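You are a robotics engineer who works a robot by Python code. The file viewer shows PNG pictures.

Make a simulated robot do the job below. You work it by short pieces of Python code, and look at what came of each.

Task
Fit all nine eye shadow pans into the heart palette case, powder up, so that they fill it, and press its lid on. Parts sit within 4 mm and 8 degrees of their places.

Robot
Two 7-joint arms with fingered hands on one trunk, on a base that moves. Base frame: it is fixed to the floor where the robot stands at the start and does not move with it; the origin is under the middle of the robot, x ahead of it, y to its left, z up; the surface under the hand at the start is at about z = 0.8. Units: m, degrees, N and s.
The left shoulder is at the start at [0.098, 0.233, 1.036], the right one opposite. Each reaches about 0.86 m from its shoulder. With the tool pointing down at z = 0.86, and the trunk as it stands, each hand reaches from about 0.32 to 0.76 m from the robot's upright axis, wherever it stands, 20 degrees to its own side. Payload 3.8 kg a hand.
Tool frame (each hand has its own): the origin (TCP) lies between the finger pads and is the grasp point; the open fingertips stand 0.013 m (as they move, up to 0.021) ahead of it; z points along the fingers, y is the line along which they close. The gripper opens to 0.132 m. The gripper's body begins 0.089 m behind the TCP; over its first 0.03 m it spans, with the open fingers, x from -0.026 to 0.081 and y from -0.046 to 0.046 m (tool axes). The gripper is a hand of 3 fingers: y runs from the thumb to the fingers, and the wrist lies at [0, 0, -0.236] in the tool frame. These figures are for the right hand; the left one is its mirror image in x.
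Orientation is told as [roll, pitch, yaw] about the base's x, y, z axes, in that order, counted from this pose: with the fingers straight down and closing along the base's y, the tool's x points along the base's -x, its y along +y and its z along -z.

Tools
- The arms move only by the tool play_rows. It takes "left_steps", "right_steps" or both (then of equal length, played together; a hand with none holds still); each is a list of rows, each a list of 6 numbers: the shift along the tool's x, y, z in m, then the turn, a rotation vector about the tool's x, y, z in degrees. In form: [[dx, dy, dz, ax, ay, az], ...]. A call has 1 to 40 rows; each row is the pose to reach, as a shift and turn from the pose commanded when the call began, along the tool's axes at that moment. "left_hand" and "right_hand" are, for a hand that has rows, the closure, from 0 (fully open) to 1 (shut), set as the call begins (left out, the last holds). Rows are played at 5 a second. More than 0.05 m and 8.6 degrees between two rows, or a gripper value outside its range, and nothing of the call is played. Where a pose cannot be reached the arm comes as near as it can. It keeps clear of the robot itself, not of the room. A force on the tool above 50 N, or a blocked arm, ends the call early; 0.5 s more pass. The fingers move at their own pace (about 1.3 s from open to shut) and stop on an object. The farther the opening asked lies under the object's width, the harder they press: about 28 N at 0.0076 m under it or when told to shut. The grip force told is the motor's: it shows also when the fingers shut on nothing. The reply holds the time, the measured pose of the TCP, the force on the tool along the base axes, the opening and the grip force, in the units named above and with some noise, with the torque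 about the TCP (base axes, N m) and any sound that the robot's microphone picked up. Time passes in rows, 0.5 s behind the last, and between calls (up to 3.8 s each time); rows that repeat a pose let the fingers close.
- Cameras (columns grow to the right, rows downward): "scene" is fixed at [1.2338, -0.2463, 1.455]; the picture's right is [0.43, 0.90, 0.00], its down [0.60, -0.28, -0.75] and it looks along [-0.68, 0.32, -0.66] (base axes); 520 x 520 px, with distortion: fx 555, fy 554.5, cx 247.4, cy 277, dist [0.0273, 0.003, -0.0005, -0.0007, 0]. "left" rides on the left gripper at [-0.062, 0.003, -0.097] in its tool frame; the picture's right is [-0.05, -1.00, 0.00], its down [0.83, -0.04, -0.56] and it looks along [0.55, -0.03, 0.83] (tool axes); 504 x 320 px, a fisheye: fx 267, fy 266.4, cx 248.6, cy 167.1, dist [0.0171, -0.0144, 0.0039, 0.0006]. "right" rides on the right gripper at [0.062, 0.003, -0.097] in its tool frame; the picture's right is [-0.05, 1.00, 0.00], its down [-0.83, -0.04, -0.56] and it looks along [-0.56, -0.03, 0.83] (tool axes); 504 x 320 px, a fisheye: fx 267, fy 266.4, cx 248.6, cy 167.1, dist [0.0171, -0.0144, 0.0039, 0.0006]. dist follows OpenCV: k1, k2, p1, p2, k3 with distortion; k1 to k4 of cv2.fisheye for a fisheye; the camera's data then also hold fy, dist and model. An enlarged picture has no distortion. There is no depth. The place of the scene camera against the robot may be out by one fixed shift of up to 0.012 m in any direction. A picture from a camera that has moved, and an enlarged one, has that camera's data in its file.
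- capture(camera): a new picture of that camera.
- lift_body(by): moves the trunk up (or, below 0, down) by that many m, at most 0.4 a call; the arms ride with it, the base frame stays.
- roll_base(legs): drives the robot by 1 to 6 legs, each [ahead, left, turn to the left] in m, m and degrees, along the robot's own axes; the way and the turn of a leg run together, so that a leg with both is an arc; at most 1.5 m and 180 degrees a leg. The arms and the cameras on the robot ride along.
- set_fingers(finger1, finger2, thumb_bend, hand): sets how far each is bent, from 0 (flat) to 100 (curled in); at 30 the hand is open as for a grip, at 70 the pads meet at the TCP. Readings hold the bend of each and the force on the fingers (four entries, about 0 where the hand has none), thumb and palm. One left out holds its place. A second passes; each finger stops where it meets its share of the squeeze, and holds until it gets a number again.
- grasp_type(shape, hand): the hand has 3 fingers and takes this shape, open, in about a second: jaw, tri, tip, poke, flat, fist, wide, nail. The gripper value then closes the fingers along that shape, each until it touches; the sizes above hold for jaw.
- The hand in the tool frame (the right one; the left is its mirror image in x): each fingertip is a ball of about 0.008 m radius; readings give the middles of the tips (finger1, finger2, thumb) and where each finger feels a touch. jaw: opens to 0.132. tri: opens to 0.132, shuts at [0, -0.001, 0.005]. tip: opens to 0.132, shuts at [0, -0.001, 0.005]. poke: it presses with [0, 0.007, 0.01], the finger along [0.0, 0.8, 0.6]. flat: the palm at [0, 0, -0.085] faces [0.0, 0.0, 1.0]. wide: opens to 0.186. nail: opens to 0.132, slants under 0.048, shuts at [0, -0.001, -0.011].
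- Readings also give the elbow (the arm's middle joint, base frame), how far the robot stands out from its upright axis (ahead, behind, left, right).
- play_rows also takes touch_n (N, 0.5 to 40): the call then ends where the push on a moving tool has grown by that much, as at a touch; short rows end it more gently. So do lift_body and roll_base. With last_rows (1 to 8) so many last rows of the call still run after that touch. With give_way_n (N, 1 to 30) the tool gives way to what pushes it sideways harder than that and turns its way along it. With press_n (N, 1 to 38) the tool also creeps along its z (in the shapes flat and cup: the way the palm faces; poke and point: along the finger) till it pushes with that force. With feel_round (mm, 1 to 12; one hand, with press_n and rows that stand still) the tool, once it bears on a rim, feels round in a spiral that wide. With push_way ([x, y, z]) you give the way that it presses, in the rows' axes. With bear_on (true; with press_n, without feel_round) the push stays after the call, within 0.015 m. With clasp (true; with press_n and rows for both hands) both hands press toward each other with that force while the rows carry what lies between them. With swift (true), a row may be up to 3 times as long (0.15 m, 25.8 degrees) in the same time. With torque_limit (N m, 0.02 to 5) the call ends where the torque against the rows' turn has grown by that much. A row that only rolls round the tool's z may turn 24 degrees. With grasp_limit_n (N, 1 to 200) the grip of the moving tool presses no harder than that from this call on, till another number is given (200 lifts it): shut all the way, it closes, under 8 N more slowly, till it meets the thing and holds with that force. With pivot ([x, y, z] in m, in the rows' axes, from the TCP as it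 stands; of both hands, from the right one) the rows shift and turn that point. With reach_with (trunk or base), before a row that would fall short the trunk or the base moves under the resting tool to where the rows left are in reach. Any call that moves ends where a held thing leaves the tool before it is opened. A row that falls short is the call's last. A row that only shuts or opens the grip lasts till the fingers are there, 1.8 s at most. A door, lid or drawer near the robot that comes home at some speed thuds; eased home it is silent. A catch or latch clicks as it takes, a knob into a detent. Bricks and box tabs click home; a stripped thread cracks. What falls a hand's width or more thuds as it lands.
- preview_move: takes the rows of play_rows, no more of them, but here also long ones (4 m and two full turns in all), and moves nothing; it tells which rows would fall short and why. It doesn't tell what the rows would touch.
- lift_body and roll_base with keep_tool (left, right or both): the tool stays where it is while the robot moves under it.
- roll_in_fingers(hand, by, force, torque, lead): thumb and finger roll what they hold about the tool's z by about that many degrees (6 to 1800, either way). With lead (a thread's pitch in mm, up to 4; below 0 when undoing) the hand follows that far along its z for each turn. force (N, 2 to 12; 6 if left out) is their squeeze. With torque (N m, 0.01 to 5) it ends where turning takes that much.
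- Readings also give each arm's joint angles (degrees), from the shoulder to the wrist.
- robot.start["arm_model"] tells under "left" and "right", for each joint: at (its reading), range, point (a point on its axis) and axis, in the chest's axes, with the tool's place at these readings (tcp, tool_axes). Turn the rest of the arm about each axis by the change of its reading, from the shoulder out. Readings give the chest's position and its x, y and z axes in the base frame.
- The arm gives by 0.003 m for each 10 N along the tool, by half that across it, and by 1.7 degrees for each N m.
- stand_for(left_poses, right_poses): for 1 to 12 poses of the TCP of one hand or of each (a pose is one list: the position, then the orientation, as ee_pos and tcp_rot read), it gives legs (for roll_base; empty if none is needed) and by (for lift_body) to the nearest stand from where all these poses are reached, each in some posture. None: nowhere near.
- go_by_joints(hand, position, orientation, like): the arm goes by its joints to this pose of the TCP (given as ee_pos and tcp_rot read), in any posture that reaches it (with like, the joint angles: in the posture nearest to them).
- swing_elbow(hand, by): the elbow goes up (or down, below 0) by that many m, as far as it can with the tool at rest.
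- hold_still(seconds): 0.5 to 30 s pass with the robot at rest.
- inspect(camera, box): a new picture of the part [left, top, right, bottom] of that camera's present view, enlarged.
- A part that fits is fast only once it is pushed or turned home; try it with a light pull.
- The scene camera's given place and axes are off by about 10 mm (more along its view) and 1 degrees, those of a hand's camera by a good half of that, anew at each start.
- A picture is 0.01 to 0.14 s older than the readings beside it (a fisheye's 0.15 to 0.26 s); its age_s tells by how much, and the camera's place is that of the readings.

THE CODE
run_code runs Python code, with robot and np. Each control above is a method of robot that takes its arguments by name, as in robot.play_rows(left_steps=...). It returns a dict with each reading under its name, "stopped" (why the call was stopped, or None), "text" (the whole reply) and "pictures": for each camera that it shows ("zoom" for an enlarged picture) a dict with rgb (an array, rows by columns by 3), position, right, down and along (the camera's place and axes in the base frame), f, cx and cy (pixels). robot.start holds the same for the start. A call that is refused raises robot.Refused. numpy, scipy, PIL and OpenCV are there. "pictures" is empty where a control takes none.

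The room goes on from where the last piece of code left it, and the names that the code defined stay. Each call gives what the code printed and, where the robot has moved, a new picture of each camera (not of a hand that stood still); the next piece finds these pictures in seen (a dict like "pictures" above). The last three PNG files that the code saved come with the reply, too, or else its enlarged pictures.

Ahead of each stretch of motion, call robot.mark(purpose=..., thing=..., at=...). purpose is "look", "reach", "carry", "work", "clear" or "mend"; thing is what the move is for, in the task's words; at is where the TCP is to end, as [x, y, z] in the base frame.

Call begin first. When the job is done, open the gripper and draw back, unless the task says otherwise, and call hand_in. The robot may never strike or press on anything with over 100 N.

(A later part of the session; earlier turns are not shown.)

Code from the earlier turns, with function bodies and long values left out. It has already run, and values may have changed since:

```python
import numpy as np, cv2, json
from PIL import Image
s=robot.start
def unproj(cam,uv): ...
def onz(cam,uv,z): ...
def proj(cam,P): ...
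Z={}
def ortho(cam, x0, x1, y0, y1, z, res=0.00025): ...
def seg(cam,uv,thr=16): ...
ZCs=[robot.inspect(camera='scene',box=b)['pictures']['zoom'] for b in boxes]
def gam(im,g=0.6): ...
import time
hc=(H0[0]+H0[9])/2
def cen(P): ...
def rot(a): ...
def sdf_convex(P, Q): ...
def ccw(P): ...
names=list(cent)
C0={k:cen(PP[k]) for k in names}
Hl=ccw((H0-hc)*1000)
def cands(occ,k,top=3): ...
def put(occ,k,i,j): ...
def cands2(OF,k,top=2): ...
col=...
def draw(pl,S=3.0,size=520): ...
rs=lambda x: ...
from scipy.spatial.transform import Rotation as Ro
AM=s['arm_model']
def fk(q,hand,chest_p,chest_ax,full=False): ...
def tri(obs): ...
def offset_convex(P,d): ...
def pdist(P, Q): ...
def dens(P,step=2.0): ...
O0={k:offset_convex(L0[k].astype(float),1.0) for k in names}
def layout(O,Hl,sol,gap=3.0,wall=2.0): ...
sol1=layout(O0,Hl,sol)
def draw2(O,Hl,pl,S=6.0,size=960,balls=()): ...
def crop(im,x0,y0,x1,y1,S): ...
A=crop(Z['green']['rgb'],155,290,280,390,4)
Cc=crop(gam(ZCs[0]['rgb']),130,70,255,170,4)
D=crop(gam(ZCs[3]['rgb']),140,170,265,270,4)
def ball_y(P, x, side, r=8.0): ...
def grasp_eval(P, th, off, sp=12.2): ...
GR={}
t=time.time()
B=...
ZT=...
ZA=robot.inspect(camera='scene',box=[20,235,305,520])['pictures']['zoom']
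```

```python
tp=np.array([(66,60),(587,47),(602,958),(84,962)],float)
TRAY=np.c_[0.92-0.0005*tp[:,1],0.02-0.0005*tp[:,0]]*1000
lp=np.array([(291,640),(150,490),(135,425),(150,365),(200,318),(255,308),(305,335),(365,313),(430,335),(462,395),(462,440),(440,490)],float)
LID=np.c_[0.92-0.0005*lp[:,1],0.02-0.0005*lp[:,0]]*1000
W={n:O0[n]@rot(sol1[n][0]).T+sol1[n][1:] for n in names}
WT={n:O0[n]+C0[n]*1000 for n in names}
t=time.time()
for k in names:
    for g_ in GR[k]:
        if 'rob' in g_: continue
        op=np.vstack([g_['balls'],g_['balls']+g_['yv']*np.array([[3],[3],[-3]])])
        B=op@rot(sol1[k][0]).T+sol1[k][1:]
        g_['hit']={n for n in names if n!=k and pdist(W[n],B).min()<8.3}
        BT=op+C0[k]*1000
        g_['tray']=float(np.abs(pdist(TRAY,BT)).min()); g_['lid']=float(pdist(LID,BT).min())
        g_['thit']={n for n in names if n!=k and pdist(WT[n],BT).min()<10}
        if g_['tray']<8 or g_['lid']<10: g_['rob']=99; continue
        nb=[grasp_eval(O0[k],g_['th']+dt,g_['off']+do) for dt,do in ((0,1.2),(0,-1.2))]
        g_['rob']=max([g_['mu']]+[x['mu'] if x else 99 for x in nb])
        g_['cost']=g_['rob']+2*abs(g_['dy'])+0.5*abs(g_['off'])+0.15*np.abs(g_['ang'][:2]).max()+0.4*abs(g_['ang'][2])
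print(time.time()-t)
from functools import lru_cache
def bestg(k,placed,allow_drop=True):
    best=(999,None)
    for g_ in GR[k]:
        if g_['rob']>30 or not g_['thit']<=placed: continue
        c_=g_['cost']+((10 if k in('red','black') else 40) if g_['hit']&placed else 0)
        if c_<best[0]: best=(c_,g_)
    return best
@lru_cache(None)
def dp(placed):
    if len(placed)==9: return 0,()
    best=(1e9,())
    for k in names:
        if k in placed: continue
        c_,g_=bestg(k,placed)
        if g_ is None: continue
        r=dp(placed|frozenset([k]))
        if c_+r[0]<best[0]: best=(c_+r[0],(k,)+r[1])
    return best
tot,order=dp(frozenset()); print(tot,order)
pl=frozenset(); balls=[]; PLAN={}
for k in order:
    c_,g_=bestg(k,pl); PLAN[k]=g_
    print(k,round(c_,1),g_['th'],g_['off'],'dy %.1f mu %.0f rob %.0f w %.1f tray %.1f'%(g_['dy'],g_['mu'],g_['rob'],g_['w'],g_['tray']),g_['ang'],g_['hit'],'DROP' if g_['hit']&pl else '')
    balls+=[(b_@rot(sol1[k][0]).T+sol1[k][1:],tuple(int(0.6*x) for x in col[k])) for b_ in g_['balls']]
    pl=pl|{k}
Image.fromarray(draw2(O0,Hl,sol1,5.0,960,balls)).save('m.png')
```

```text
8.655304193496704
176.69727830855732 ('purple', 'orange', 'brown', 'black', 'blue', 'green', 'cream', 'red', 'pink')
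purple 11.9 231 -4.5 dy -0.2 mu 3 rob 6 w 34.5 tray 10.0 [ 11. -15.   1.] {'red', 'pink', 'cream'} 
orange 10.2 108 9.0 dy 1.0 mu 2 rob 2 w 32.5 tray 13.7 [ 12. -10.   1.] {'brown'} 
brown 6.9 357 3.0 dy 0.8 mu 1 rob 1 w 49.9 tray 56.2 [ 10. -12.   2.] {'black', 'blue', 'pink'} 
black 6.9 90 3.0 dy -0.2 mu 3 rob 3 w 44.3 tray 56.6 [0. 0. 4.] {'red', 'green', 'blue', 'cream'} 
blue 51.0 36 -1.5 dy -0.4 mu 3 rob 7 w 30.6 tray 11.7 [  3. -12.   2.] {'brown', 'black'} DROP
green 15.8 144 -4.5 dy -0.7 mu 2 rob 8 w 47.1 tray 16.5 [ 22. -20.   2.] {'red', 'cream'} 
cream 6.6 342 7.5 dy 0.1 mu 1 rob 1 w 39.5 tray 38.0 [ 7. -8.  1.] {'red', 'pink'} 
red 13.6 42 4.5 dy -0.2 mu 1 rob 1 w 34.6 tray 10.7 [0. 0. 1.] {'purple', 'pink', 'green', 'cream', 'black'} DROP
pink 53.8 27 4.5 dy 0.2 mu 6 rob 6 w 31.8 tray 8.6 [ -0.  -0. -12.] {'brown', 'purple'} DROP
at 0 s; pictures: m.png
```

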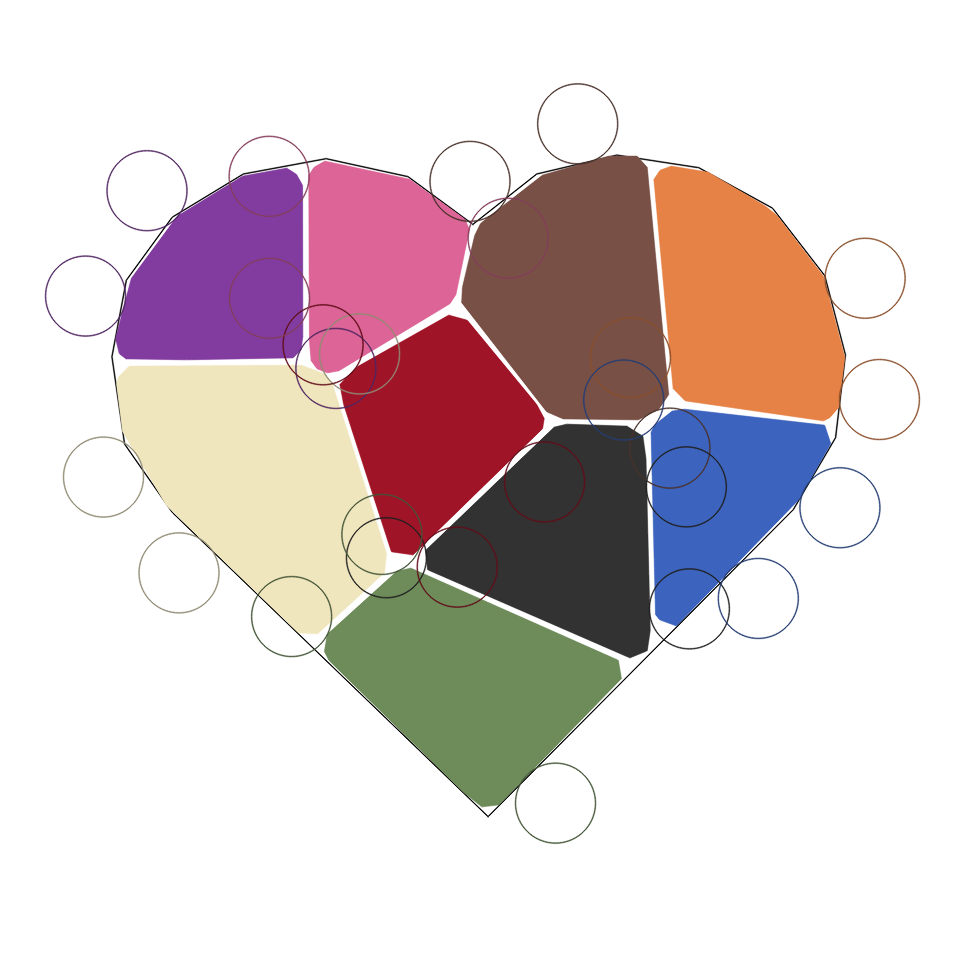

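```python
def fullgrasps(k,O,C,sol,dymax=3.5):
    G=[]
    Wl={n:O[n]@rot(sol[n][0]).T+sol[n][1:] for n in names}
    for th in range(0,360,3):
        for off in np.arange(-13.5,13.6,1.5):
            g_=grasp_eval(O[k],th,off)
            if not(g_ and abs(g_['dy'])<dymax and g_['mu']<25): continue
            op=np.vstack([g_['balls'],g_['balls']+g_['yv']*np.array([[2],[2],[-2]])])
            B=op@rot(sol[k][0]).T+sol[k][1:]
            g_['cl']={n:float(pdist(Wl[n],B).min()) for n in names if n!=k}
            g_['hit']={n for n,v in g_['cl'].items() if v<7.5}
            BT=op+C[k]*1000
            g_['tray']=float(np.abs(pdist(TRAY,BT)).min()); g_['lid']=float(pdist(LID,BT).min())
            g_['thit']={n for n in names if n!=k and pdist(WT[n],BT).min()<10}
            nb=[grasp_eval(O[k],th,off+do) for do in (1.2,-1.2)]
            g_['rob']=max([g_['mu']]+[x['mu'] if x else 99 for x in nb])
            g_['cost']=g_['rob']+2*abs(g_['dy'])+0.5*abs(g_['off'])+0.15*np.abs(g_['ang'][:2]).max()+0.4*abs(g_['ang'][2])
            G.append(g_)
    return G
GR={k:fullgrasps(k,O0,C0,sol1) for k in names}
for k in names:
    print(k); seen_=[]
    for g_ in sorted(GR[k],key=lambda g:g['cost']):
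        h=g_['hit']-{'red','black'}; tr=g_['tray']>=8
        if g_['cost']>50 or any(h2<=h and (t2 or not tr) for h2,t2 in seen_): continue
        seen_.append((h,tr))
        print('   c %.0f th %d off %.1f dy %.1f mu %.0f rob %.0f w %.1f tray %.1f lid %.0f'%(g_['cost'],g_['th'],g_['off'],g_['dy'],g_['mu'],g_['rob'],g_['w'],g_['tray'],g_['lid']),g_['ang'],sorted(g_['hit']),g_['thit'] or '')
```

```text
red
   c 4 th 42 off 4.5 dy -0.2 mu 1 rob 1 w 34.6 tray 11.5 lid 149 [0. 0. 1.] ['black', 'cream', 'green', 'pink', 'purple'] 
   c 11 th 48 off 1.5 dy -2.7 mu 1 rob 1 w 34.9 tray 11.5 lid 149 [ 6.  6. -5.] ['black', 'cream', 'pink', 'purple'] 
   c 12 th 285 off -4.5 dy 0.1 mu 3 rob 8 w 37.1 tray 10.9 lid 158 [-0. -0.  5.] ['black', 'brown', 'cream'] 
   c 15 th 39 off 3.0 dy 1.1 mu 6 rob 8 w 34.5 tray 9.6 lid 149 [-3. -3. -7.] ['black', 'green', 'pink', 'purple'] 
   c 15 th 39 off 0.0 dy 1.1 mu 8 rob 8 w 33.8 tray 8.2 lid 149 [ -3.  -3. -12.] ['black', 'green', 'pink'] 
   c 16 th 39 off -1.5 dy 1.1 mu 8 rob 8 w 33.4 tray 7.5 lid 149 [ -3.  -3. -12.] ['black', 'pink'] 
   c 18 th 42 off 0.0 dy -0.2 mu 12 rob 12 w 34.1 tray 8.9 lid 149 [  0.   0. -15.] ['black', 'pink', 'purple'] 
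   c 19 th 42 off -1.5 dy -0.2 mu 12 rob 12 w 33.7 tray 8.2 lid 149 [  0.   0. -15.] ['black', 'pink'] 
black
   c 7 th 90 off 3.0 dy -0.2 mu 3 rob 3 w 44.3 tray 56.6 lid 82 [0. 0. 4.] ['blue', 'cream', 'green', 'red'] 
   c 11 th 333 off -3.0 dy 0.7 mu 5 rob 5 w 42.1 tray 35.7 lid 79 [-2. -2. -7.] ['blue', 'brown', 'green', 'orange'] 
   c 12 th 201 off 6.0 dy 0.6 mu 2 rob 3 w 44.2 tray 33.8 lid 68 [ 25. -21.   1.] ['brown', 'red'] 
   c 16 th 222 off -4.5 dy -0.0 mu 4 rob 11 w 44.9 tray 40.3 lid 68 [ 0.  0. -6.] ['red'] 
purple
   c 5 th 213 off 0.0 dy 0.6 mu 1 rob 2 w 34.2 tray 5.5 lid 107 [ 11. -11.   2.] ['cream', 'pink', 'red'] {'brown'}
   c 9 th 222 off -3.0 dy 0.1 mu 2 rob 2 w 34.3 tray 8.1 lid 108 [ 20. -24.  -4.] ['cream', 'pink', 'red'] 
   c 20 th 81 off 0.0 dy -0.1 mu 12 rob 13 w 34.5 tray 23.7 lid 118 [  4.   0. -15.] ['pink', 'red'] 
   c 27 th 348 off -1.5 dy 1.5 mu 10 rob 18 w 36.4 tray 2.4 lid 103 [-2. -4. 13.] ['cream'] 
   c 49 th 357 off 10.5 dy -2.7 mu 22 rob 26 w 27.8 tray 8.4 lid 103 [12.  5. 25.] ['cream'] 
brown
   c 5 th 246 off 0.0 dy 0.0 mu 1 rob 5 w 39.3 tray 40.8 lid 64 [-0. -0. -1.] ['orange', 'pink', 'red'] 
   c 7 th 357 off 3.0 dy 0.8 mu 1 rob 1 w 49.9 tray 57.2 lid 38 [ 10. -12.   2.] ['black', 'blue', 'pink'] 
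   c 12 th 357 off 4.5 dy 0.2 mu 1 rob 7 w 49.9 tray 57.1 lid 38 [ 10. -12.   2.] ['black', 'blue'] 
   c 20 th 324 off 3.0 dy 2.5 mu 3 rob 5 w 49.5 tray 51.5 lid 40 [ 40. -23.   5.] ['black', 'orange'] 
   c 22 th 327 off 3.0 dy 3.4 mu 5 rob 8 w 49.8 tray 53.1 lid 41 [ 36. -20.   2.] ['black'] 
orange
   c 10 th 288 off 0.0 dy 0.3 mu 5 rob 5 w 32.7 tray 8.1 lid 110 [-1. -1. 10.] ['brown'] 
   c 34 th 6 off -3.0 dy -0.2 mu 21 rob 23 w 40.9 tray 29.6 lid 88 [  2.   0. -23.] ['black', 'blue'] 
blue
   c 11 th 36 off -1.5 dy -0.4 mu 3 rob 7 w 30.6 tray 12.3 lid 19 [  3. -12.   2.] ['black', 'brown'] 
   c 30 th 135 off 6.0 dy 2.8 mu 10 rob 10 w 44.3 tray 5.2 lid 4 [ 40. -25.  14.] ['black', 'green', 'orange'] 
   c 34 th 93 off -4.5 dy 0.9 mu 11 rob 14 w 28.2 tray 4.5 lid 14 [ 45. -67. -14.] ['black', 'orange'] 
   c 47 th 138 off 7.5 dy 1.3 mu 15 rob 26 w 43.5 tray 8.2 lid 5 [ 44. -22.  19.] ['black', 'orange'] 
cream
   c 7 th 342 off 7.5 dy 0.1 mu 1 rob 1 w 39.5 tray 38.3 lid 44 [ 7. -8.  1.] ['pink', 'red'] 
   c 14 th 258 off -4.5 dy 0.4 mu 1 rob 2 w 57.2 tray 26.1 lid 77 [ 44. -53.  -2.] ['green', 'purple'] 
   c 26 th 138 off 1.5 dy 1.5 mu 15 rob 15 w 39.1 tray 43.5 lid 46 [-4. -4. 17.] ['black', 'red'] 
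green
   c 5 th 324 off 0.0 dy 0.8 mu 2 rob 2 w 47.4 tray 7.6 lid 61 [-2. -2. -2.] ['cream'] 
   c 9 th 321 off 0.0 dy 2.0 mu 1 rob 4 w 47.4 tray 8.6 lid 63 [ 4. -5.  1.] ['cream', 'red'] 
   c 14 th 78 off 12.0 dy -0.7 mu 2 rob 6 w 37.7 tray 10.6 lid 95 [ 2.  2. -1.] ['black', 'blue'] 
   c 19 th 81 off 10.5 dy -2.0 mu 2 rob 8 w 37.9 tray 13.3 lid 92 [ 5.  5. -3.] ['black'] 
pink
   c 6 th 273 off 0.0 dy -0.0 mu 1 rob 2 w 39.5 tray 6.3 lid 55 [ 11. -12.   4.] ['brown', 'cream', 'red'] 
   c 7 th 276 off -1.5 dy -0.2 mu 3 rob 3 w 39.6 tray 6.3 lid 58 [14. -9.  1.] ['cream', 'red'] 
   c 12 th 27 off 0.0 dy 0.2 mu 6 rob 6 w 30.8 tray 5.0 lid 48 [ -0.  -0. -12.] ['brown', 'purple'] 
   c 14 th 27 off 4.5 dy 0.2 mu 6 rob 6 w 31.8 tray 9.1 lid 47 [ -0.  -0. -12.] ['brown', 'purple'] 
   c 19 th 330 off 0.0 dy 2.9 mu 2 rob 3 w 28.9 tray 13.2 lid 67 [ 45. -57.  -2.] ['purple', 'red'] 
   c 23 th 147 off 0.0 dy 1.4 mu 16 rob 16 w 36.9 tray 1.8 lid 56 [ -1. -27.  -1.] ['brown', 'red']
at 0 s; pictures: none, as the robot has not moved
```

```python
def Rtool(yaw,roll=0,pitch=0):
    return Ro.from_euler('xyz',[roll,pitch,yaw],degrees=True).as_matrix()@np.diag([-1.,1,-1])
RNG=np.array(AM['right']['range'])
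def chest_at(x,y,h,cp=None,ca=None):
    Rz=Ro.from_euler('z',h,degrees=True).as_matrix()
    cp=np.array(s['chest position']) if cp is None else cp; ca=np.array(s['chest axes']) if ca is None else ca
    return Rz@cp+[x,y,0],(Rz@ca.T).T
def ik(P,T,q0,ch,hand='right',qref=None,it=60,free7=True):
    q=np.array(q0,float); lo=RNG[:,0].copy(); hi=RNG[:,1].copy()
    if free7: lo[6]=-1e3; hi[6]=1e3
    mid=RNG.mean(1); half=(RNG[:,1]-RNG[:,0])/2
    for i in range(it):
        p,R,pts,axs=fk(q,hand,ch[0],ch[1],True)
        e=np.r_[P-p,0.3*Ro.from_matrix(T@R.T).as_rotvec()]
        J=np.vstack([np.cross(axs,p-pts).T,0.3*axs.T])
        Ji=J.T@np.linalg.inv(J@J.T+1e-5*np.eye(6))
        u=(q-mid)/half; u[6]=0
        dq=Ji@e+(np.eye(7)-Ji@J)@(-0.25*u**5)*(i<it-10)
        n=np.abs(dq).max(); dq*=min(1,0.25/max(n,1e-9))
        q=np.clip(q+np.degrees(dq),lo,hi)
    return q,np.linalg.norm(e)
pts_={k:C0[k] for k in names}; pts_.update({'c_'+k:hc+sol1[k][1:]/1000 for k in ('purple','orange','green')})
for st in [(0.12,0.15,30),(0.12,0.12,45),(0.12,0.18,45),(0.10,0.10,60),(0.14,0.22,25)]:
    ch=chest_at(*st); print(st)
    for k in ('red','purple','cream','green','c_purple','c_orange','c_green'):
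        o_=[]
        for z in (0.815,0.92):
            q,e=ik(np.r_[pts_[k],z],Rtool(st[2]),s['right_joint angles'],ch)
            o_.append('%s %.3f'%(np.round(q).astype(int),e))
        print('  ',k,*o_)
```

```text
(0.12, 0.15, 30)
   red [  59  147  -99  141  136  -36 -136] 0.194 [ 130  147  -79  138  110 -110  -99] 0.202
   purple [ 95 147 -88 144 101 -62 -72] 0.077 [ 137  147  -74  144  122 -108  -64] 0.050
   cream [  79  109  -66   68  112  -79 -109] 0.000 [  92  109  -59   62  104  -98 -109] 0.000
   green [ 87  98 -62  71 102 -85 -94] 0.000 [ 110   99  -71   66  100 -100  -96] 0.000
   c_purple [115  58 -78  62  96 -89 -61] 0.000 [128  58 -83  56 102 -98 -64] 0.000
   c_orange [110  76 -77  78  97 -87 -62] 0.000 [125  76 -82  73 103 -97 -65] 0.000
   c_green [113  74 -78  93  97 -86 -45] 0.000 [127  75 -81  89 105 -95 -47] 0.000
(0.12, 0.12, 45)
   red [  44  147 -124  139  164  -30 -192] 0.205 [ 154  147  -55  144  140 -115  -93] 0.369
   purple [  51  147 -100  144  108  -17 -106] 0.114 [ 149  147  -65  144  135 -115  -67] 0.164
   cream [  97  129 -100   75  121  -71 -128] 0.000 [  96  132  -83   70  116  -89 -128] 0.000
   green [  88  121  -84   80  117  -72 -112] 0.000 [  89  124  -68   75  114  -90 -112] 0.000
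   c_purple [107  81 -74  77  97 -87 -69] 0.000 [123  82 -81  72 102 -98 -71] 0.000
   c_orange [ 93  97 -64  90 100 -85 -73] 0.000 [113  98 -71  85 103 -98 -75] 0.000
   c_green [ 98  94 -67 104  98 -85 -56] 0.000 [117  96 -72 100 105 -97 -57] 0.000
(0.12, 0.18, 45)
   red [  52  147 -131  126  164  -33 -198] 0.166 [ 162  147  -41  130  163 -115  -78] 0.455
   purple [  48  147 -114  144  143  -21 -157] 0.156 [ 149  147  -62  144  134 -115  -82] 0.251
   cream [ 103  129 -110   65  124  -73 -139] 0.000 [ 100  131  -89   58  116  -90 -139] 0.000
   green [  92  123  -93   74  121  -71 -123] 0.000 [  93  126  -76   69  115  -90 -122] 0.000
   c_purple [100  90 -70  85  98 -86 -71] 0.000 [119  91 -77  80 102 -98 -73] 0.000
   c_orange [ 82 106 -58  93 104 -81 -79] 0.000 [ 98 107 -58  89 104 -98 -80] 0.000
   c_green [ 85 104 -57 109 101 -81 -61] 0.000 [103 105 -59 105 107 -97 -62] 0.000
(0.1, 0.1, 60)
   red [ 170  147  -31  137  164 -115  -58] 0.484 [ 106  147    7    2  161 -115  -48] 0.826
   purple [  51  147 -126  144  133  -20 -161] 0.174 [ 170  147  -43  144  164 -115  -44] 0.284
   cream [ 109  142 -117   67  121  -73 -151] 0.000 [ 103  144  -98   61  117  -89 -152] 0.000
   green [ 101  135 -108   75  122  -70 -136] 0.000 [  99  138  -90   70  117  -88 -136] 0.000
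   c_purple [ 85 102 -60  82 103 -83 -86] 0.000 [106 102 -66  77 102 -99 -88] 0.000
   c_orange [ 84 119 -73  92 112 -72 -96] 0.000 [ 85 121 -58  87 113 -90 -97] 0.000
   c_green [ 81 118 -64 107 108 -73 -77] 0.000 [ 84 120 -50 102 113 -90 -79] 0.000
(0.14, 0.22, 25)
   red [  58  147 -101  131  140  -36 -141] 0.150 [ 119  147  -83  131  110 -100 -110] 0.215
   purple [ 84 147 -90 144 105 -52 -86] 0.078 [ 137  147  -77  144  117 -111  -75] 0.093
   cream [  79  105  -64   61  110  -81 -112] 0.000 [  98  105  -64   55  101  -99 -113] 0.000
   green [ 87  98 -62  69 102 -86 -96] 0.000 [ 110   98  -72   63   99 -100  -98] 0.000
   c_purple [115  63 -79  72  97 -88 -55] 0.000 [128  64 -83  67 103 -96 -58] 0.000
   c_orange [109  79 -76  84  97 -87 -60] 0.000 [125  80 -81  79 103 -97 -62] 0.000
   c_green [112  78 -77 100  97 -85 -42] 0.000 [126  79 -80  96 106 -95 -44] 0.000
at 0 s; pictures: none, as the robot has not moved
```

```python
# reach map in the robot's own frame (right hand; left is the mirror image)
ch0=chest_at(0,0,0)
xs=np.arange(0.0,0.80,0.04); ys=np.arange(-0.80,0.45,0.04)
def margin(q):
    return float(np.min(np.minimum(q-RNG[:,0],RNG[:,1]-q)[:6]))
t=time.time()
MAP=np.full((len(xs),len(ys)),-1.0)
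q00=np.array([100,85,-70,90,100,-90,-60.])
for i,x in enumerate(xs):
    for j,y in enumerate(ys):
        r=np.hypot(x-0.098,y+0.233)
        if r>0.64 or np.hypot(x,y)<0.3: continue
        m=99
        for z in (0.815,0.90):
            q,e=ik(np.array([x,y,z]),Rtool(0),q00,ch0,it=30)
            m=min(m,margin(q) if e<1e-3 else -1)
            if m<0: break
        MAP[i,j]=m
print(time.time()-t)
print('     '+' '.join('%3d'%round(y*100) for y in ys[::-1]))
for i in range(len(xs))[::-1]:
    print('%.2f '%xs[i]+' '.join('%3d'%v if v>=0 else '  .' for v in MAP[i,::-1]))
```

```text
19.273025035858154
      44  40  36  32  28  24  20  16  12   8   4   0  -4  -8 -12 -16 -20 -24 -28 -32 -36 -40 -44 -48 -52 -56 -60 -64 -68 -72 -76 -80
0.76   .   .   .   .   .   .   .   .   .   .   .   .   .   .   .   .   .   .   .   .   .   .   .   .   .   .   .   .   .   .   .   .
0.72   .   .   .   .   .   .   .   .   .   .   .   .   .   .   .   .   .   .   .   .   .   .   .   .   .   .   .   .   .   .   .   .
0.68   .   .   .   .   .   .   .   .   .   .   .   .  15  16  17  17  17  17  17  16  16  15   .   .   .   .   .   .   .   .   .   .
0.64   .   .   .   .   .   .   .   .   .   .  16  17  18  19  19  19  19  19  18  18  18  17  16  16  14   .   .   .   .   .   .   .
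0.60   .   .   .   .   .   .   .   .  16  17  19  19  20  20  20  20  20  20  19  19  19  18  18  17  16  15   .   .   .   .   .   .
0.56   .   .   .   .   .   .   .  17  18  19  20  21  21  21  21  21  21  20  20  19  19  19  18  18  17  17  16  11   .   .   .   .
0.52   .   .   .   .   .   .  17  19  20  21  22  22  22  22  22  22  21  21  20  20  19  19  19  19  18  18  17  16  14   .   .   .
0.48   .   .   .   .   .  16  19  20  21  22  23  23  23  23  23  22  22  21  20  20  20  20  20  20  20  20  19  18  16   .   .   .
0.44   .   .   .   .   4  19  20  22  22  23  24  24  24  24  23  21  19  19  20  21  21  22  22  23  24  23  23  21  19  17   .   .
0.40   .   .   .   .  13  20  21  22  23  24  24  25  23  18  15  12  11  10  11  13  16  20  24  26  25  25  26  26  24  21  16   .
0.36   .   .   .   2  15  21  22  23  24  25  25  21  15  11   7   4   3   2   3   5   8  12  17  18  17  17  18  20  23  25  21   .
0.32   .   .   .   5  15  22  23  24  25  25  21  15   9   4   0   .   .   .   .   .   1   5  11  11  10  10  11  14  17  21  25  19
0.28   .   .   .   5  14  21  24  25  25   .   .   .   .   .   .   .   .   .   .   .   .   .   5   3   3   3   5   7  10  15  21  24
0.24   .   .   .   4  12  19  24   .   .   .   .   .   .   .   .   .   .   .   .   .   .   .   .   .   .   .   .   1   4   9  15  23
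0.20   .   .   .   2  10  16   .   .   .   .   .   .   .   .   .   .   .   .   .   .   .   .   .   .   .   .   .   .   .   3   9  17
0.16   .   .   .   0   7   .   .   .   .   .   .   .   .   .   .   .   .   .   .   .   .   .   .   .   .   .   .   .   .   .   4  12
0.12   .   .   .   .   3   .   .   .   .   .   .   .   .   .   .   .   .   .   .   .   .   .   .   .   .   .   .   .   .   .   0   8
0.08   .   .   .   .   .   .   .   .   .   .   .   .   .   .   .   .   .   .   .   .   .   .   .   .   .   .   .   .   .   .   .   4
0.04   .   .   .   .   .   .   .   .   .   .   .   .   .   .   .   .   .   .   .   .   .   .   .   .   .   .   .   .   .   .   .   1
0.00   .   .   .   .   .   .   .   .   .   .   .   .   .   .   .   .   .   .   .   .   .   .   .   .   .   .   .   .   .   .   .   .
at 0 s; pictures: none, as the robot has not moved
```

```python
from scipy.interpolate import RegularGridInterpolator as RGI
M2=MAP.copy()
for i,x in enumerate(xs):
    for j,y in enumerate(ys):
        if np.hypot(x-0.098,y+0.233)>0.55 and x>0.3 and M2[i,j]<0 and y<0.2: M2[i,j]=16
FM=RGI((xs,ys),M2,bounds_error=False,fill_value=-1)
TP=np.array([C0[k]+[-0.004,0.008] for k in names]+[hc+sol1[k][1:]/1000 for k in names])
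for hand,sg in (('right',1),('left',-1)):
    out=[]
    for bx in (0.05,0.08,0.11,0.14,0.17):
        best=(-99,)
        for by in np.arange(-0.5,0.5,0.02):
            for h in range(-90,91,5):
                Q=(TP-[bx,by])@rot(h); Q[:,1]*=sg
                r=np.hypot(Q[:,0]-0.098,Q[:,1]+0.233).max(); m=FM(Q).min()
                sc_=min(m,(0.61-r)*400)
                if sc_>best[0]: best=(round(sc_,1),bx,round(by,2),h,round(m,1),round(r,3))
        print(hand,best)
# two-stand option: near pans and case | far pans and case
near=[names.index(k) for k in ('red','black','purple','brown','orange')]+list(range(9,18))
far=[names.index(k) for k in ('blue','cream','green','pink')]+list(range(9,18))
for nm,idx in (('near',near),('far',far)):
  for hand,sg in (('right',1),('left',-1)):
    for bx in (0.11,0.14):
        best=(-99,)
        for by in np.arange(-0.5,0.5,0.02):
            for h in range(-90,91,5):
                Q=(TP[idx]-[bx,by])@rot(h); Q[:,1]*=sg
                r=np.hypot(Q[:,0]-0.098,Q[:,1]+0.233).max(); m=FM(Q).min()
                sc_=min(m,(0.61-r)*400)
                if sc_>best[0]: best=(round(sc_,1),bx,round(by,2),h,round(m,1),round(r,3))
        print(nm,hand,best)
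```

```text
right (np.float64(-1.0), 0.05, np.float64(-0.12), 85, np.float64(-1.0), np.float64(0.61))
right (np.float64(-1.0), 0.08, np.float64(-0.18), 90, np.float64(-1.0), np.float64(0.611))
right (np.float64(-1.0), 0.11, np.float64(-0.22), 90, np.float64(-1.0), np.float64(0.61))
right (np.float64(-1.0), 0.14, np.float64(-0.24), 85, np.float64(-1.0), np.float64(0.608))
right (np.float64(0.3), 0.17, np.float64(0.26), 0, np.float64(0.3), np.float64(0.602))
left (np.float64(2.3), 0.05, np.float64(0.04), -55, np.float64(2.9), np.float64(0.604))
left (np.float64(4.1), 0.08, np.float64(0.08), -55, np.float64(5.7), np.float64(0.6))
left (np.float64(7.1), 0.11, np.float64(0.08), -50, np.float64(7.1), np.float64(0.592))
left (np.float64(9.0), 0.14, np.float64(0.08), -45, np.float64(9.5), np.float64(0.587))
left (np.float64(11.8), 0.17, np.float64(0.1), -45, np.float64(11.8), np.float64(0.578))
near right (np.float64(4.2), 0.11, np.float64(0.46), 5, np.float64(9.5), np.float64(0.599))
near right (np.float64(8.3), 0.14, np.float64(0.46), 0, np.float64(12.0), np.float64(0.589))
near left (np.float64(20.7), 0.11, np.float64(0.18), -50, np.float64(20.7), np.float64(0.525))
near left (np.float64(21.3), 0.14, np.float64(0.14), -45, np.float64(21.3), np.float64(0.499))
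far right (np.float64(16.7), 0.11, np.float64(0.18), 30, np.float64(16.7), np.float64(0.562))
far right (np.float64(18.4), 0.14, np.float64(0.2), 25, np.float64(18.4), np.float64(0.549))
far left (np.float64(18.0), 0.11, np.float64(-0.12), -30, np.float64(18.0), np.float64(0.564))
far left (np.float64(18.8), 0.14, np.float64(-0.1), -30, np.float64(18.8), np.float64(0.546))
at 0 s; pictures: none, as the robot has not moved
```

```python
ST=(0.125,0.08,-48)
ch=chest_at(*ST)
TH={'purple':222,'pink':276,'green':324,'cream':138,'blue':36,'orange':288,'brown':327,'black':222,'red':42}
qL=np.array([100,85,-70,90,-100,90,0.])
wrap=lambda a:(a+180)%360-180
base7={}
for k,th in TH.items():
    o_=[]
    for nm,p,yaw in (('pick',C0[k]+[-0.004,0.008],th-90),('place',hc+sol1[k][1:]/1000,th-90+sol1[k][0])):
        q,e=ik(np.r_[p,0.82],Rtool(-30),qL,ch,'left')
        q2,e2=ik(np.r_[p,0.82],Rtool(-20),q,ch,'left')
        sg=np.sign(q2[6]-q[6])
        base7[k,nm]=q[6]-sg*(-30)
        o_.append('%s yaw %4d q %s e %.3f q7 %4d'%(nm,wrap(yaw),np.round(q[:6]).astype(int),e,wrap(q[6]+sg*(yaw+30))))
    print(k.ljust(7),*o_,sg)
print({k:round(v) for k,v in base7.items()})
```

```text
purple  pick yaw  132 q [121  70 -80 136 -82  82] e 0.000 q7 -177 place yaw  -38 q [ 75 129 -75  93 -59  65] e 0.000 q7  -98 1.0
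pink    pick yaw -174 q [107  91 -77  85 -80  85] e 0.000 q7  163 place yaw -111 q [ 75 125 -71  94 -62  68] e 0.000 q7 -165 1.0
green   pick yaw -126 q [113  78 -84  68 -79  86] e 0.000 q7 -153 place yaw  133 q [ 82 135 -76 115 -67  64] e 0.000 q7   91 1.0
cream   pick yaw   48 q [118  60 -87  50 -78  87] e 0.000 q7   21 place yaw -165 q [ 78 134 -78 104 -61  63] e 0.000 q7  139 1.0
blue    pick yaw  -54 q [121  60 -87  71 -79  85] e 0.000 q7  -59 place yaw  138 q [ 78 124 -66 107 -68  69] e 0.000 q7  101 1.0
orange  pick yaw -162 q [124  58 -85 102 -81  82] e 0.000 q7 -133 place yaw    4 q [ 77 119 -64  97 -69  73] e 0.000 q7  -36 1.0
brown   pick yaw -123 q [115  82 -77 134 -82  83] e 0.000 q7  -86 place yaw  -93 q [ 76 122 -67  96 -65  70] e 0.000 q7 -140 1.0
black   pick yaw  132 q [122  65 -83 121 -82  82] e 0.000 q7  172 place yaw  -46 q [ 79 129 -71 109 -66  66] e 0.000 q7  -87 1.0
red     pick yaw  -48 q [126  52 -85 109 -81  82] e 0.000 q7   -6 place yaw  134 q [ 78 129 -73 103 -64  66] e 0.000 q7   85 1.0
{('purple', 'pick'): 51, ('purple', 'place'): -60, ('pink', 'pick'): -23, ('pink', 'place'): -55, ('green', 'pick'): -27, ('green', 'place'): -42, ('cream', 'pick'): -26, ('cream', 'place'): -54, ('blue', 'pick'): -6, ('blue', 'place'): -37, ('orange', 'pick'): 29, ('orange', 'place'): -41, ('brown', 'pick'): 36, ('brown', 'place'): -47, ('black', 'pick'): 41, ('black', 'place'): -42, ('red', 'pick'): 42, ('red', 'place'): -49}
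at 0 s; pictures: none, as the robot has not moved
```

```python
def wristplan(k,th,lim=150):
    q1=wrap(base7[k,'pick']+th-90); y1=q1-base7[k,'pick']
    best=None
    for D in (sol1[k][0],sol1[k][0]-360):
        q2=y1+D+base7[k,'place']
        if abs(q1)<=lim and abs(q2)<=lim and (best is None or abs(D)<abs(best[1])): best=(y1,D,q1,q2)
    return best
for k in names:
    print(k); seen_=[]
    for g_ in GR[k]: g_['wr']=wristplan(k,g_['th'])
    for g_ in sorted(GR[k],key=lambda g:g['cost']):
        h=g_['hit']-{'red'}; tr=g_['tray']>=7.5
        if g_['wr'] is None or g_['lid']<10 or abs(g_['wr'][1])>215 or g_['cost']>50 or any(h2<=h and (t2 or not tr) for h2,t2 in seen_): continue
        seen_.append((h,tr))
        print('   c %.0f th %d off %.1f dy %.1f mu %.0f rob %.0f w %.1f tray %.1f'%(g_['cost'],g_['th'],g_['off'],g_['dy'],g_['mu'],g_['rob'],g_['w'],g_['tray']),g_['ang'],sorted(g_['hit']),g_['thit'] or '',np.round(g_['wr']))
def bestg(k,placed):
    best=(999,None)
    for g_ in GR[k]:
        if g_['wr'] is None or g_['lid']<10 or g_['rob']>30 or not g_['thit']<=placed or g_['tray']<4: continue
        c_=g_['cost']+((8 if k in('red','black') else 25) if g_['hit']&placed else 0)+3*max(0,8-g_['tray'])+0.1*max(0,abs(g_['wr'][1])-190)
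        if c_<best[0]: best=(c_,g_)
    return best
dp.cache_clear()
tot,order=dp(frozenset()); print(tot,order)
pl=frozenset(); balls=[]; PLAN={}
for k in order:
    c_,g_=bestg(k,pl); PLAN[k]=g_
    print(k,round(c_,1),g_['th'],g_['off'],'dy %.1f mu %.0f rob %.0f w %.1f tray %.1f'%(g_['dy'],g_['mu'],g_['rob'],g_['w'],g_['tray']),g_['ang'],g_['hit'],np.round(g_['wr']),'DROP' if g_['hit']&pl else '')
    balls+=[(b_@rot(sol1[k][0]).T+sol1[k][1:],tuple(int(0.6*x) for x in col[k])) for b_ in g_['balls']]
    pl=pl|{k}
Image.fromarray(draw2(O0,Hl,sol1,5.0,960,balls)).save('m.png')
```

```text
red
   c 4 th 42 off 4.5 dy -0.2 mu 1 rob 1 w 34.6 tray 11.5 [0. 0. 1.] ['black', 'cream', 'green', 'pink', 'purple']  [-48. 183.  -6.  86.]
   c 11 th 48 off 1.5 dy -2.7 mu 1 rob 1 w 34.9 tray 11.5 [ 6.  6. -5.] ['black', 'cream', 'pink', 'purple']  [-42. 183.  -0.  92.]
   c 12 th 285 off -4.5 dy 0.1 mu 3 rob 8 w 37.1 tray 10.9 [-0. -0.  5.] ['black', 'brown', 'cream']  [-165.  183. -123.  -31.]
   c 15 th 39 off 3.0 dy 1.1 mu 6 rob 8 w 34.5 tray 9.6 [-3. -3. -7.] ['black', 'green', 'pink', 'purple']  [-51. 183.  -9.  83.]
   c 15 th 39 off 0.0 dy 1.1 mu 8 rob 8 w 33.8 tray 8.2 [ -3.  -3. -12.] ['black', 'green', 'pink']  [-51. 183.  -9.  83.]
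   c 16 th 39 off -1.5 dy 1.1 mu 8 rob 8 w 33.4 tray 7.5 [ -3.  -3. -12.] ['black', 'pink']  [-51. 183.  -9.  83.]
   c 18 th 42 off 0.0 dy -0.2 mu 12 rob 12 w 34.1 tray 8.9 [  0.   0. -15.] ['black', 'pink', 'purple']  [-48. 183.  -6.  86.]
   c 19 th 42 off -1.5 dy -0.2 mu 12 rob 12 w 33.7 tray 8.2 [  0.   0. -15.] ['black', 'pink']  [-48. 183.  -6.  86.]
   c 22 th 291 off -3.0 dy -2.5 mu 9 rob 11 w 36.5 tray 11.2 [6. 6. 9.] ['brown', 'cream']  [-159.  183. -117.  -25.]
black
   c 7 th 90 off 3.0 dy -0.2 mu 3 rob 3 w 44.3 tray 56.6 [0. 0. 4.] ['blue', 'cream', 'green', 'red']  [  0. 182.  41. 140.]
   c 11 th 333 off -3.0 dy 0.7 mu 5 rob 5 w 42.1 tray 35.7 [-2. -2. -7.] ['blue', 'brown', 'green', 'orange']  [-117.  182.  -76.   23.]
   c 12 th 336 off -3.0 dy -0.6 mu 3 rob 8 w 42.1 tray 34.9 [1. 1. 3.] ['brown', 'green', 'orange']  [-114.  182.  -73.   26.]
   c 14 th 198 off 6.0 dy 0.8 mu 4 rob 4 w 44.3 tray 33.9 [ 22. -24.   4.] ['brown', 'green', 'red']  [ 108. -178.  149. -112.]
   c 15 th 198 off 7.5 dy -0.5 mu 4 rob 5 w 44.2 tray 34.0 [ 22. -24.   4.] ['brown', 'red']  [ 108. -178.  149. -112.]
   c 21 th 273 off -1.5 dy -0.2 mu 8 rob 10 w 35.5 tray 56.2 [ 51. -62.  -3.] ['blue', 'green', 'red']  [-177.  182. -136.  -37.]
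   c 41 th 69 off 10.5 dy 1.8 mu 15 rob 22 w 43.8 tray 62.6 [ 47. -21.  -8.] ['blue', 'cream', 'red']  [-21. 182.  20. 119.]
purple
   c 15 th 42 off 1.5 dy -0.7 mu 2 rob 4 w 28.3 tray 14.3 [ 50. -39.   2.] ['cream', 'pink']  [-48. 189.   3.  81.]
   c 20 th 81 off 0.0 dy -0.1 mu 12 rob 13 w 34.5 tray 23.7 [  4.   0. -15.] ['pink', 'red']  [ -9. 189.  42. 120.]
   c 27 th 348 off -1.5 dy 1.5 mu 10 rob 18 w 36.4 tray 2.4 [-2. -4. 13.] ['cream']  [-102.  189.  -51.   27.]
   c 43 th 357 off 9.0 dy -2.6 mu 22 rob 22 w 28.7 tray 7.8 [ 7.  5. 25.] ['cream']  [-93. 189. -42.  36.]
brown
   c 7 th 357 off 3.0 dy 0.8 mu 1 rob 1 w 49.9 tray 57.2 [ 10. -12.   2.] ['black', 'blue', 'pink']  [ -93.   29.  -57. -111.]
   c 10 th 69 off 3.0 dy 0.2 mu 2 rob 2 w 35.0 tray 40.9 [ 22. -29.  -3.] ['orange', 'pink', 'red']  [-21.  29.  15. -39.]
   c 12 th 357 off 4.5 dy 0.2 mu 1 rob 7 w 49.9 tray 57.1 [ 10. -12.   2.] ['black', 'blue']  [ -93.   29.  -57. -111.]
   c 15 th 6 off 0.0 dy 1.1 mu 3 rob 9 w 49.9 tray 55.7 [ 19. -29.  -0.] ['blue', 'pink'] {'purple'} [ -84.   29.  -48. -102.]
   c 20 th 324 off 3.0 dy 2.5 mu 3 rob 5 w 49.5 tray 51.5 [ 40. -23.   5.] ['black', 'orange']  [-126.   29.  -90. -144.]
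   c 22 th 327 off 3.0 dy 3.4 mu 5 rob 8 w 49.8 tray 53.1 [ 36. -20.   2.] ['black']  [-123.   29.  -87. -141.]
   c 28 th 357 off 6.0 dy -0.4 mu 9 rob 18 w 49.8 tray 57.2 [ 10. -12.  11.] ['blue'] {'purple'} [ -93.   29.  -57. -111.]
orange
   c 10 th 288 off 0.0 dy 0.3 mu 5 rob 5 w 32.7 tray 8.1 [-1. -1. 10.] ['brown']  [-162.  166. -133.  -37.]
   c 34 th 6 off -3.0 dy -0.2 mu 21 rob 23 w 40.9 tray 29.6 [  2.   0. -23.] ['black', 'blue']  [-84. 166. -55.  41.]
   c 41 th 6 off -4.5 dy -0.2 mu 21 rob 29 w 40.2 tray 31.1 [  0.   0. -23.] ['blue']  [-84. 166. -55.  41.]
blue
   c 11 th 36 off -1.5 dy -0.4 mu 3 rob 7 w 30.6 tray 12.3 [  3. -12.   2.] ['black', 'brown']  [-54. 193. -60. 102.]
   c 16 th 36 off -4.5 dy 0.4 mu 7 rob 7 w 30.0 tray 15.0 [  3. -12. -11.] ['brown']  [-54. 193. -60. 102.]
   c 38 th 333 off 3.0 dy 2.2 mu 19 rob 19 w 32.7 tray 1.3 [ 74. -60.   7.] ['black', 'orange']  [-117.  193. -123.   39.]
cream
   c 7 th 342 off 7.5 dy 0.1 mu 1 rob 1 w 39.5 tray 38.3 [ 7. -8.  1.] ['pink', 'red']  [-108.  146. -134.  -16.]
   c 14 th 258 off -4.5 dy 0.4 mu 1 rob 2 w 57.2 tray 26.1 [ 44. -53.  -2.] ['green', 'purple']  [ 168. -214.  142. -100.]
   c 26 th 138 off 1.5 dy 1.5 mu 15 rob 15 w 39.1 tray 43.5 [-4. -4. 17.] ['black', 'red']  [ 48. 146.  22. 140.]
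   c 28 th 339 off 0.0 dy 3.0 mu 14 rob 14 w 37.2 tray 38.2 [  4. -11. -17.] ['red']  [-111.  146. -137.  -19.]
green
   c 16 th 144 off -4.5 dy -0.7 mu 2 rob 8 w 47.1 tray 17.3 [ 22. -20.   2.] ['cream', 'red']  [  54. -100.   27.  -88.]
   c 22 th 240 off 0.0 dy -1.8 mu 11 rob 11 w 33.3 tray 26.0 [ 4.  4. 16.] ['black']  [ 150. -100.  123.    8.]
pink
   c 12 th 27 off 0.0 dy 0.2 mu 6 rob 6 w 30.8 tray 5.0 [ -0.  -0. -12.] ['brown', 'purple']  [-63.  63. -86. -55.]
   c 13 th 27 off 3.0 dy 0.2 mu 6 rob 6 w 31.4 tray 7.7 [ -0.  -0. -12.] ['brown', 'purple']  [-63.  63. -86. -55.]
   c 14 th 141 off 3.0 dy 3.1 mu 3 rob 3 w 37.7 tray 1.7 [-3. -7.  5.] ['brown', 'cream', 'red']  [51. 63. 28. 59.]
   c 19 th 330 off 0.0 dy 2.9 mu 2 rob 3 w 28.9 tray 13.2 [ 45. -57.  -2.] ['purple', 'red']  [-120.   63. -143. -112.]
   c 23 th 147 off 0.0 dy 1.4 mu 16 rob 16 w 36.9 tray 1.8 [ -1. -27.  -1.] ['brown', 'red']  [57. 63. 34. 65.]
   c 25 th 126 off 7.5 dy 3.0 mu 4 rob 9 w 37.6 tray 6.4 [ 37. -22.   3.] ['cream', 'red']  [36. 63. 13. 44.]
145.09652795675277 ('green', 'purple', 'cream', 'pink', 'red', 'orange', 'blue', 'brown', 'black')
green 15.8 144 -4.5 dy -0.7 mu 2 rob 8 w 47.1 tray 17.3 [ 22. -20.   2.] {'red', 'cream'} [  54. -100.   27.  -88.] 
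purple 14.5 42 1.5 dy -0.7 mu 2 rob 4 w 28.3 tray 14.3 [ 50. -39.   2.] {'pink', 'cream'} [-48. 189.   3.  81.] 
cream 6.6 342 7.5 dy 0.1 mu 1 rob 1 w 39.5 tray 38.3 [ 7. -8.  1.] {'red', 'pink'} [-108.  146. -134.  -16.] 
pink 38.1 153 -3.0 dy 2.4 mu 18 rob 18 w 35.3 tray 6.5 [  5. -42.  -7.] {'brown', 'red'} [63. 63. 40. 71.] 
red 11.6 42 4.5 dy -0.2 mu 1 rob 1 w 34.6 tray 11.5 [0. 0. 1.] {'purple', 'pink', 'green', 'cream', 'black'} [-48. 183.  -6.  86.] DROP
orange 9.9 288 0.0 dy 0.3 mu 5 rob 5 w 32.7 tray 8.1 [-1. -1. 10.] {'brown'} [-162.  166. -133.  -37.] 
blue 11.3 36 -1.5 dy -0.4 mu 3 rob 7 w 30.6 tray 12.3 [  3. -12.   2.] {'brown', 'black'} [-54. 193. -60. 102.] 
brown 22.3 327 3.0 dy 3.4 mu 5 rob 8 w 49.8 tray 53.1 [ 36. -20.   2.] {'black'} [-123.   29.  -87. -141.] 
black 14.9 90 3.0 dy -0.2 mu 3 rob 3 w 44.3 tray 56.6 [0. 0. 4.] {'red', 'green', 'blue', 'cream'} [  0. 182.  41. 140.] DROP
at 0 s; pictures: m.png
```

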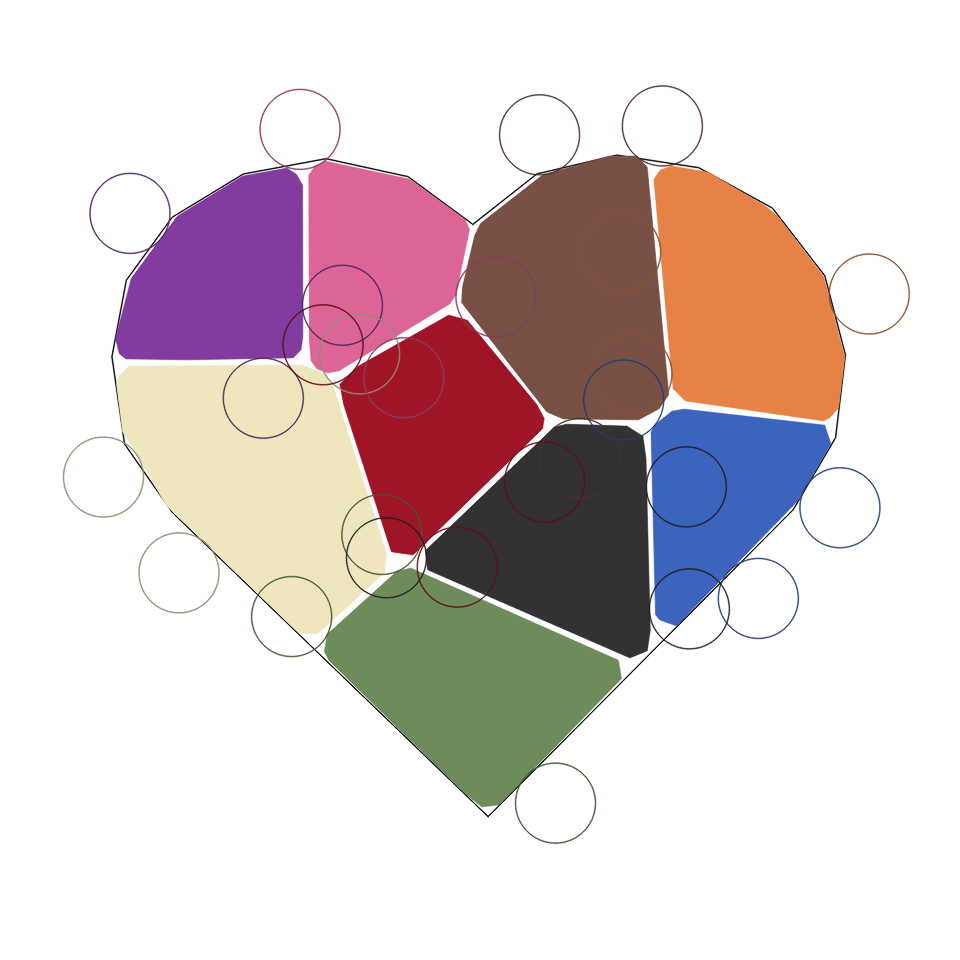

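```python
th_=np.radians(-48)
V=np.array([[np.sin(th_),-(1-np.cos(th_))],[1-np.cos(th_),np.sin(th_)]])/th_
al=np.linalg.solve(V,[0.125,0.08]); print(al)
L_start=robot.inspect(camera='left',box=[395,30,504,139])['pictures']['zoom']
robot.mark(purpose='reach',thing='eye shadow pans on the tray',at=[0.592,-0.176,1.055])
r=robot.roll_base(legs=[[float(al[0]),float(al[1]),-48]])
print(r['text'])
```

```text
[0.08409189 0.12762529]
t: 11.3
left_ee_pos: [0.5965, -0.1373, 1.0557]
left_tcp_rot: [0.0, 0.0, -43.1]
left_ft_force: [-0.5, 0.1, 0.5]
left_wrist_torque: [0.01, -0.01, 0.0]
left_opening: 0.1316
left_gripper_force: 0.1
left_shape: jaw
left_bend: [30.0, 30.0, 30.0]
left_finger forces: [0.1, 0.0, 0.1, 0.1, 0.1, 0.0]
left_fingertips: [[-0.0123, 0.0743, 0.0056], [0.0122, 0.0738, 0.005], [0.0001, -0.0744, 0.0038]]
left_joint angles: [135.0, 65.6, -63.0, 89.4, -68.7, 115.2, -28.8]
left_elbow: [0.6366, 0.1244, 1.1562]
right_ee_pos: [0.2378, -0.3423, 1.0252]
right_tcp_rot: [-0.1, -0.1, -43.2]
right_ft_force: [0.1, 0.1, 0.2]
right_wrist_torque: [-0.01, -0.01, -0.01]
right_opening: 0.1321
right_gripper_force: 0.0
right_shape: jaw
right_bend: [30.0, 30.0, 30.0]
right_finger forces: [0.0, 0.0, 0.0, 0.1, 0.0, 0.0]
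right_fingertips: [[0.0124, 0.0744, 0.005], [-0.0128, 0.074, 0.0048], [0.0, -0.0753, 0.0044]]
right_joint angles: [121.5, 80.6, -43.9, 119.2, 122.9, -115.2, -12.3]
right_elbow: [0.006, -0.468, 1.1203]
trunk travel left (down, up): [-0.325, 0.157]
robot x, y, heading: [0.1076, 0.0813, -43.1]
stands out: [0.59, 0.283, 0.467, 0.541]
chest position: [0.1448, 0.044, 1.0256]
chest axes: [[0.6255, -0.587, -0.514], [0.6843, 0.7292, 0.0], [0.3748, -0.3518, 0.8578]]
stops so far: 1
stopped in leg 1: the robot was blocked (the scanner: something stands in the base's way); the commanded pose is now the measured one
at 11 s; pictures: scene, right, left, 041_zoom.png
```

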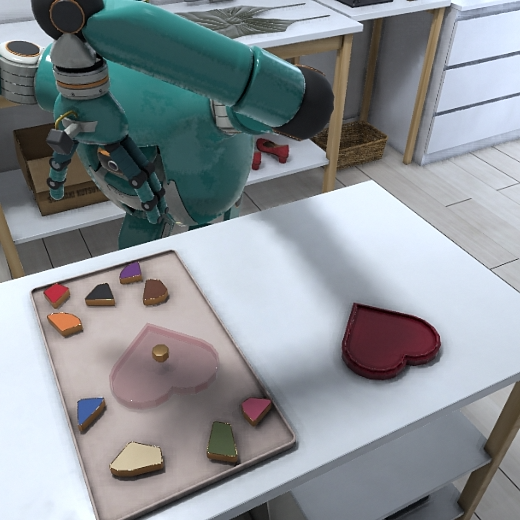

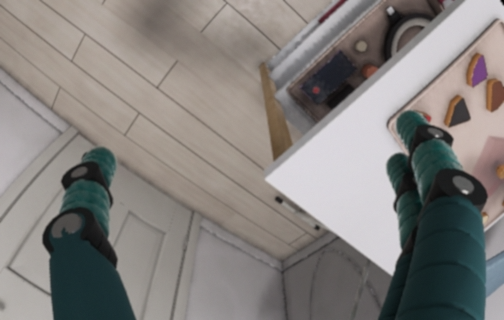

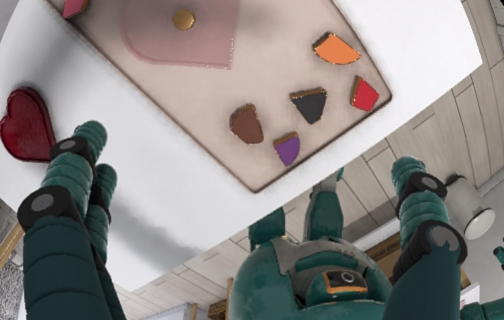

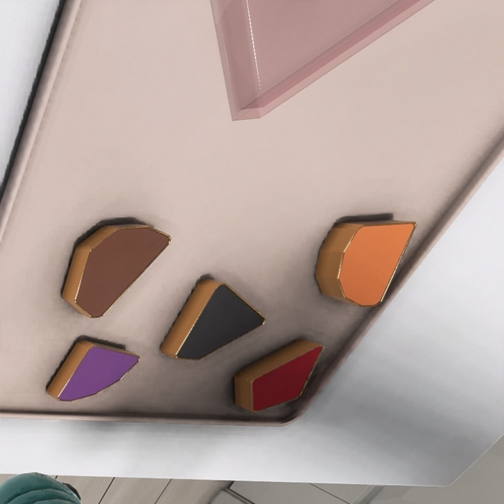

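```python
cur=r
def pose_of(r): return np.array(r['left_ee_pos']),Rtool(r['left_tcp_rot'][2],r['left_tcp_rot'][0],r['left_tcp_rot'][1])
def rel(P0,R0,P,R): return [float(v) for v in np.r_[R0.T@(np.array(P)-P0),np.degrees(Ro.from_matrix(R0.T@R).as_rotvec())]]
P0,R0=pose_of(r)
print(r['left_ee_pos'],r['left_tcp_rot'],seen['left']['position'],seen['left']['right'])
for k in order:
    g_=PLAN[k]; y1,D=g_['wr'][:2]
    p1=np.r_[C0[k]+g_['ctr']/1000+[-0.004,0.008],0.825]; p2=np.r_[hc+(sol1[k][1:]+rot(sol1[k][0])@g_['ctr'])/1000,0.83]
    rows=[rel(P0,R0,(P0+p1)/2,Rtool((y1-43)/2)),rel(P0,R0,p1+[0,0,0.06],Rtool(y1)),rel(P0,R0,p1,Rtool(y1)),rel(P0,R0,p1+[0,0,0.06],Rtool(y1)),rel(P0,R0,(p1+p2)/2+[0,0,0.06],Rtool(y1+D/2)),rel(P0,R0,p2+[0,0,0.05],Rtool(y1+D)),rel(P0,R0,p2,Rtool(y1+D))]
    try: print(k,robot.preview_move(left_steps=rows)['text'].split('\n')[0])
    except Exception as e: print(k,e)
```

```text
[0.5965, -0.1373, 1.0557] [0.0, 0.0, -43.1] [ 0.644  -0.1781  1.1537] [-6.445e-01 -7.647e-01  6.000e-04]
green every row is in reach
purple left hand would fall short: row 6, 7 (row 6: joint 7 at its end (1 is at the shoulder); short by 0.081 m and 85.0 degrees; another posture of the arm reaches the last pose; with reach_with the robot looks for a place from which the rows are in reach)
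cream every row is in reach
pink every row is in reach
red every row is in reach
orange every row is in reach
blue left hand would fall short: row 6, 7 (row 6: joint 7 at its end (1 is at the shoulder); short by 0.058 m and 77.0 degrees; another posture of the arm reaches the last pose; with reach_with the robot looks for a place from which the rows are in reach)
brown every row is in reach
black left hand would fall short: row 6, 7 (row 6: joint 7 at its end (1 is at the shoulder); short by 0.032 m and 39.0 degrees; another posture of the arm reaches the last pose; with reach_with the robot looks for a place from which the rows are in reach)
at 11 s; pictures: scene
```

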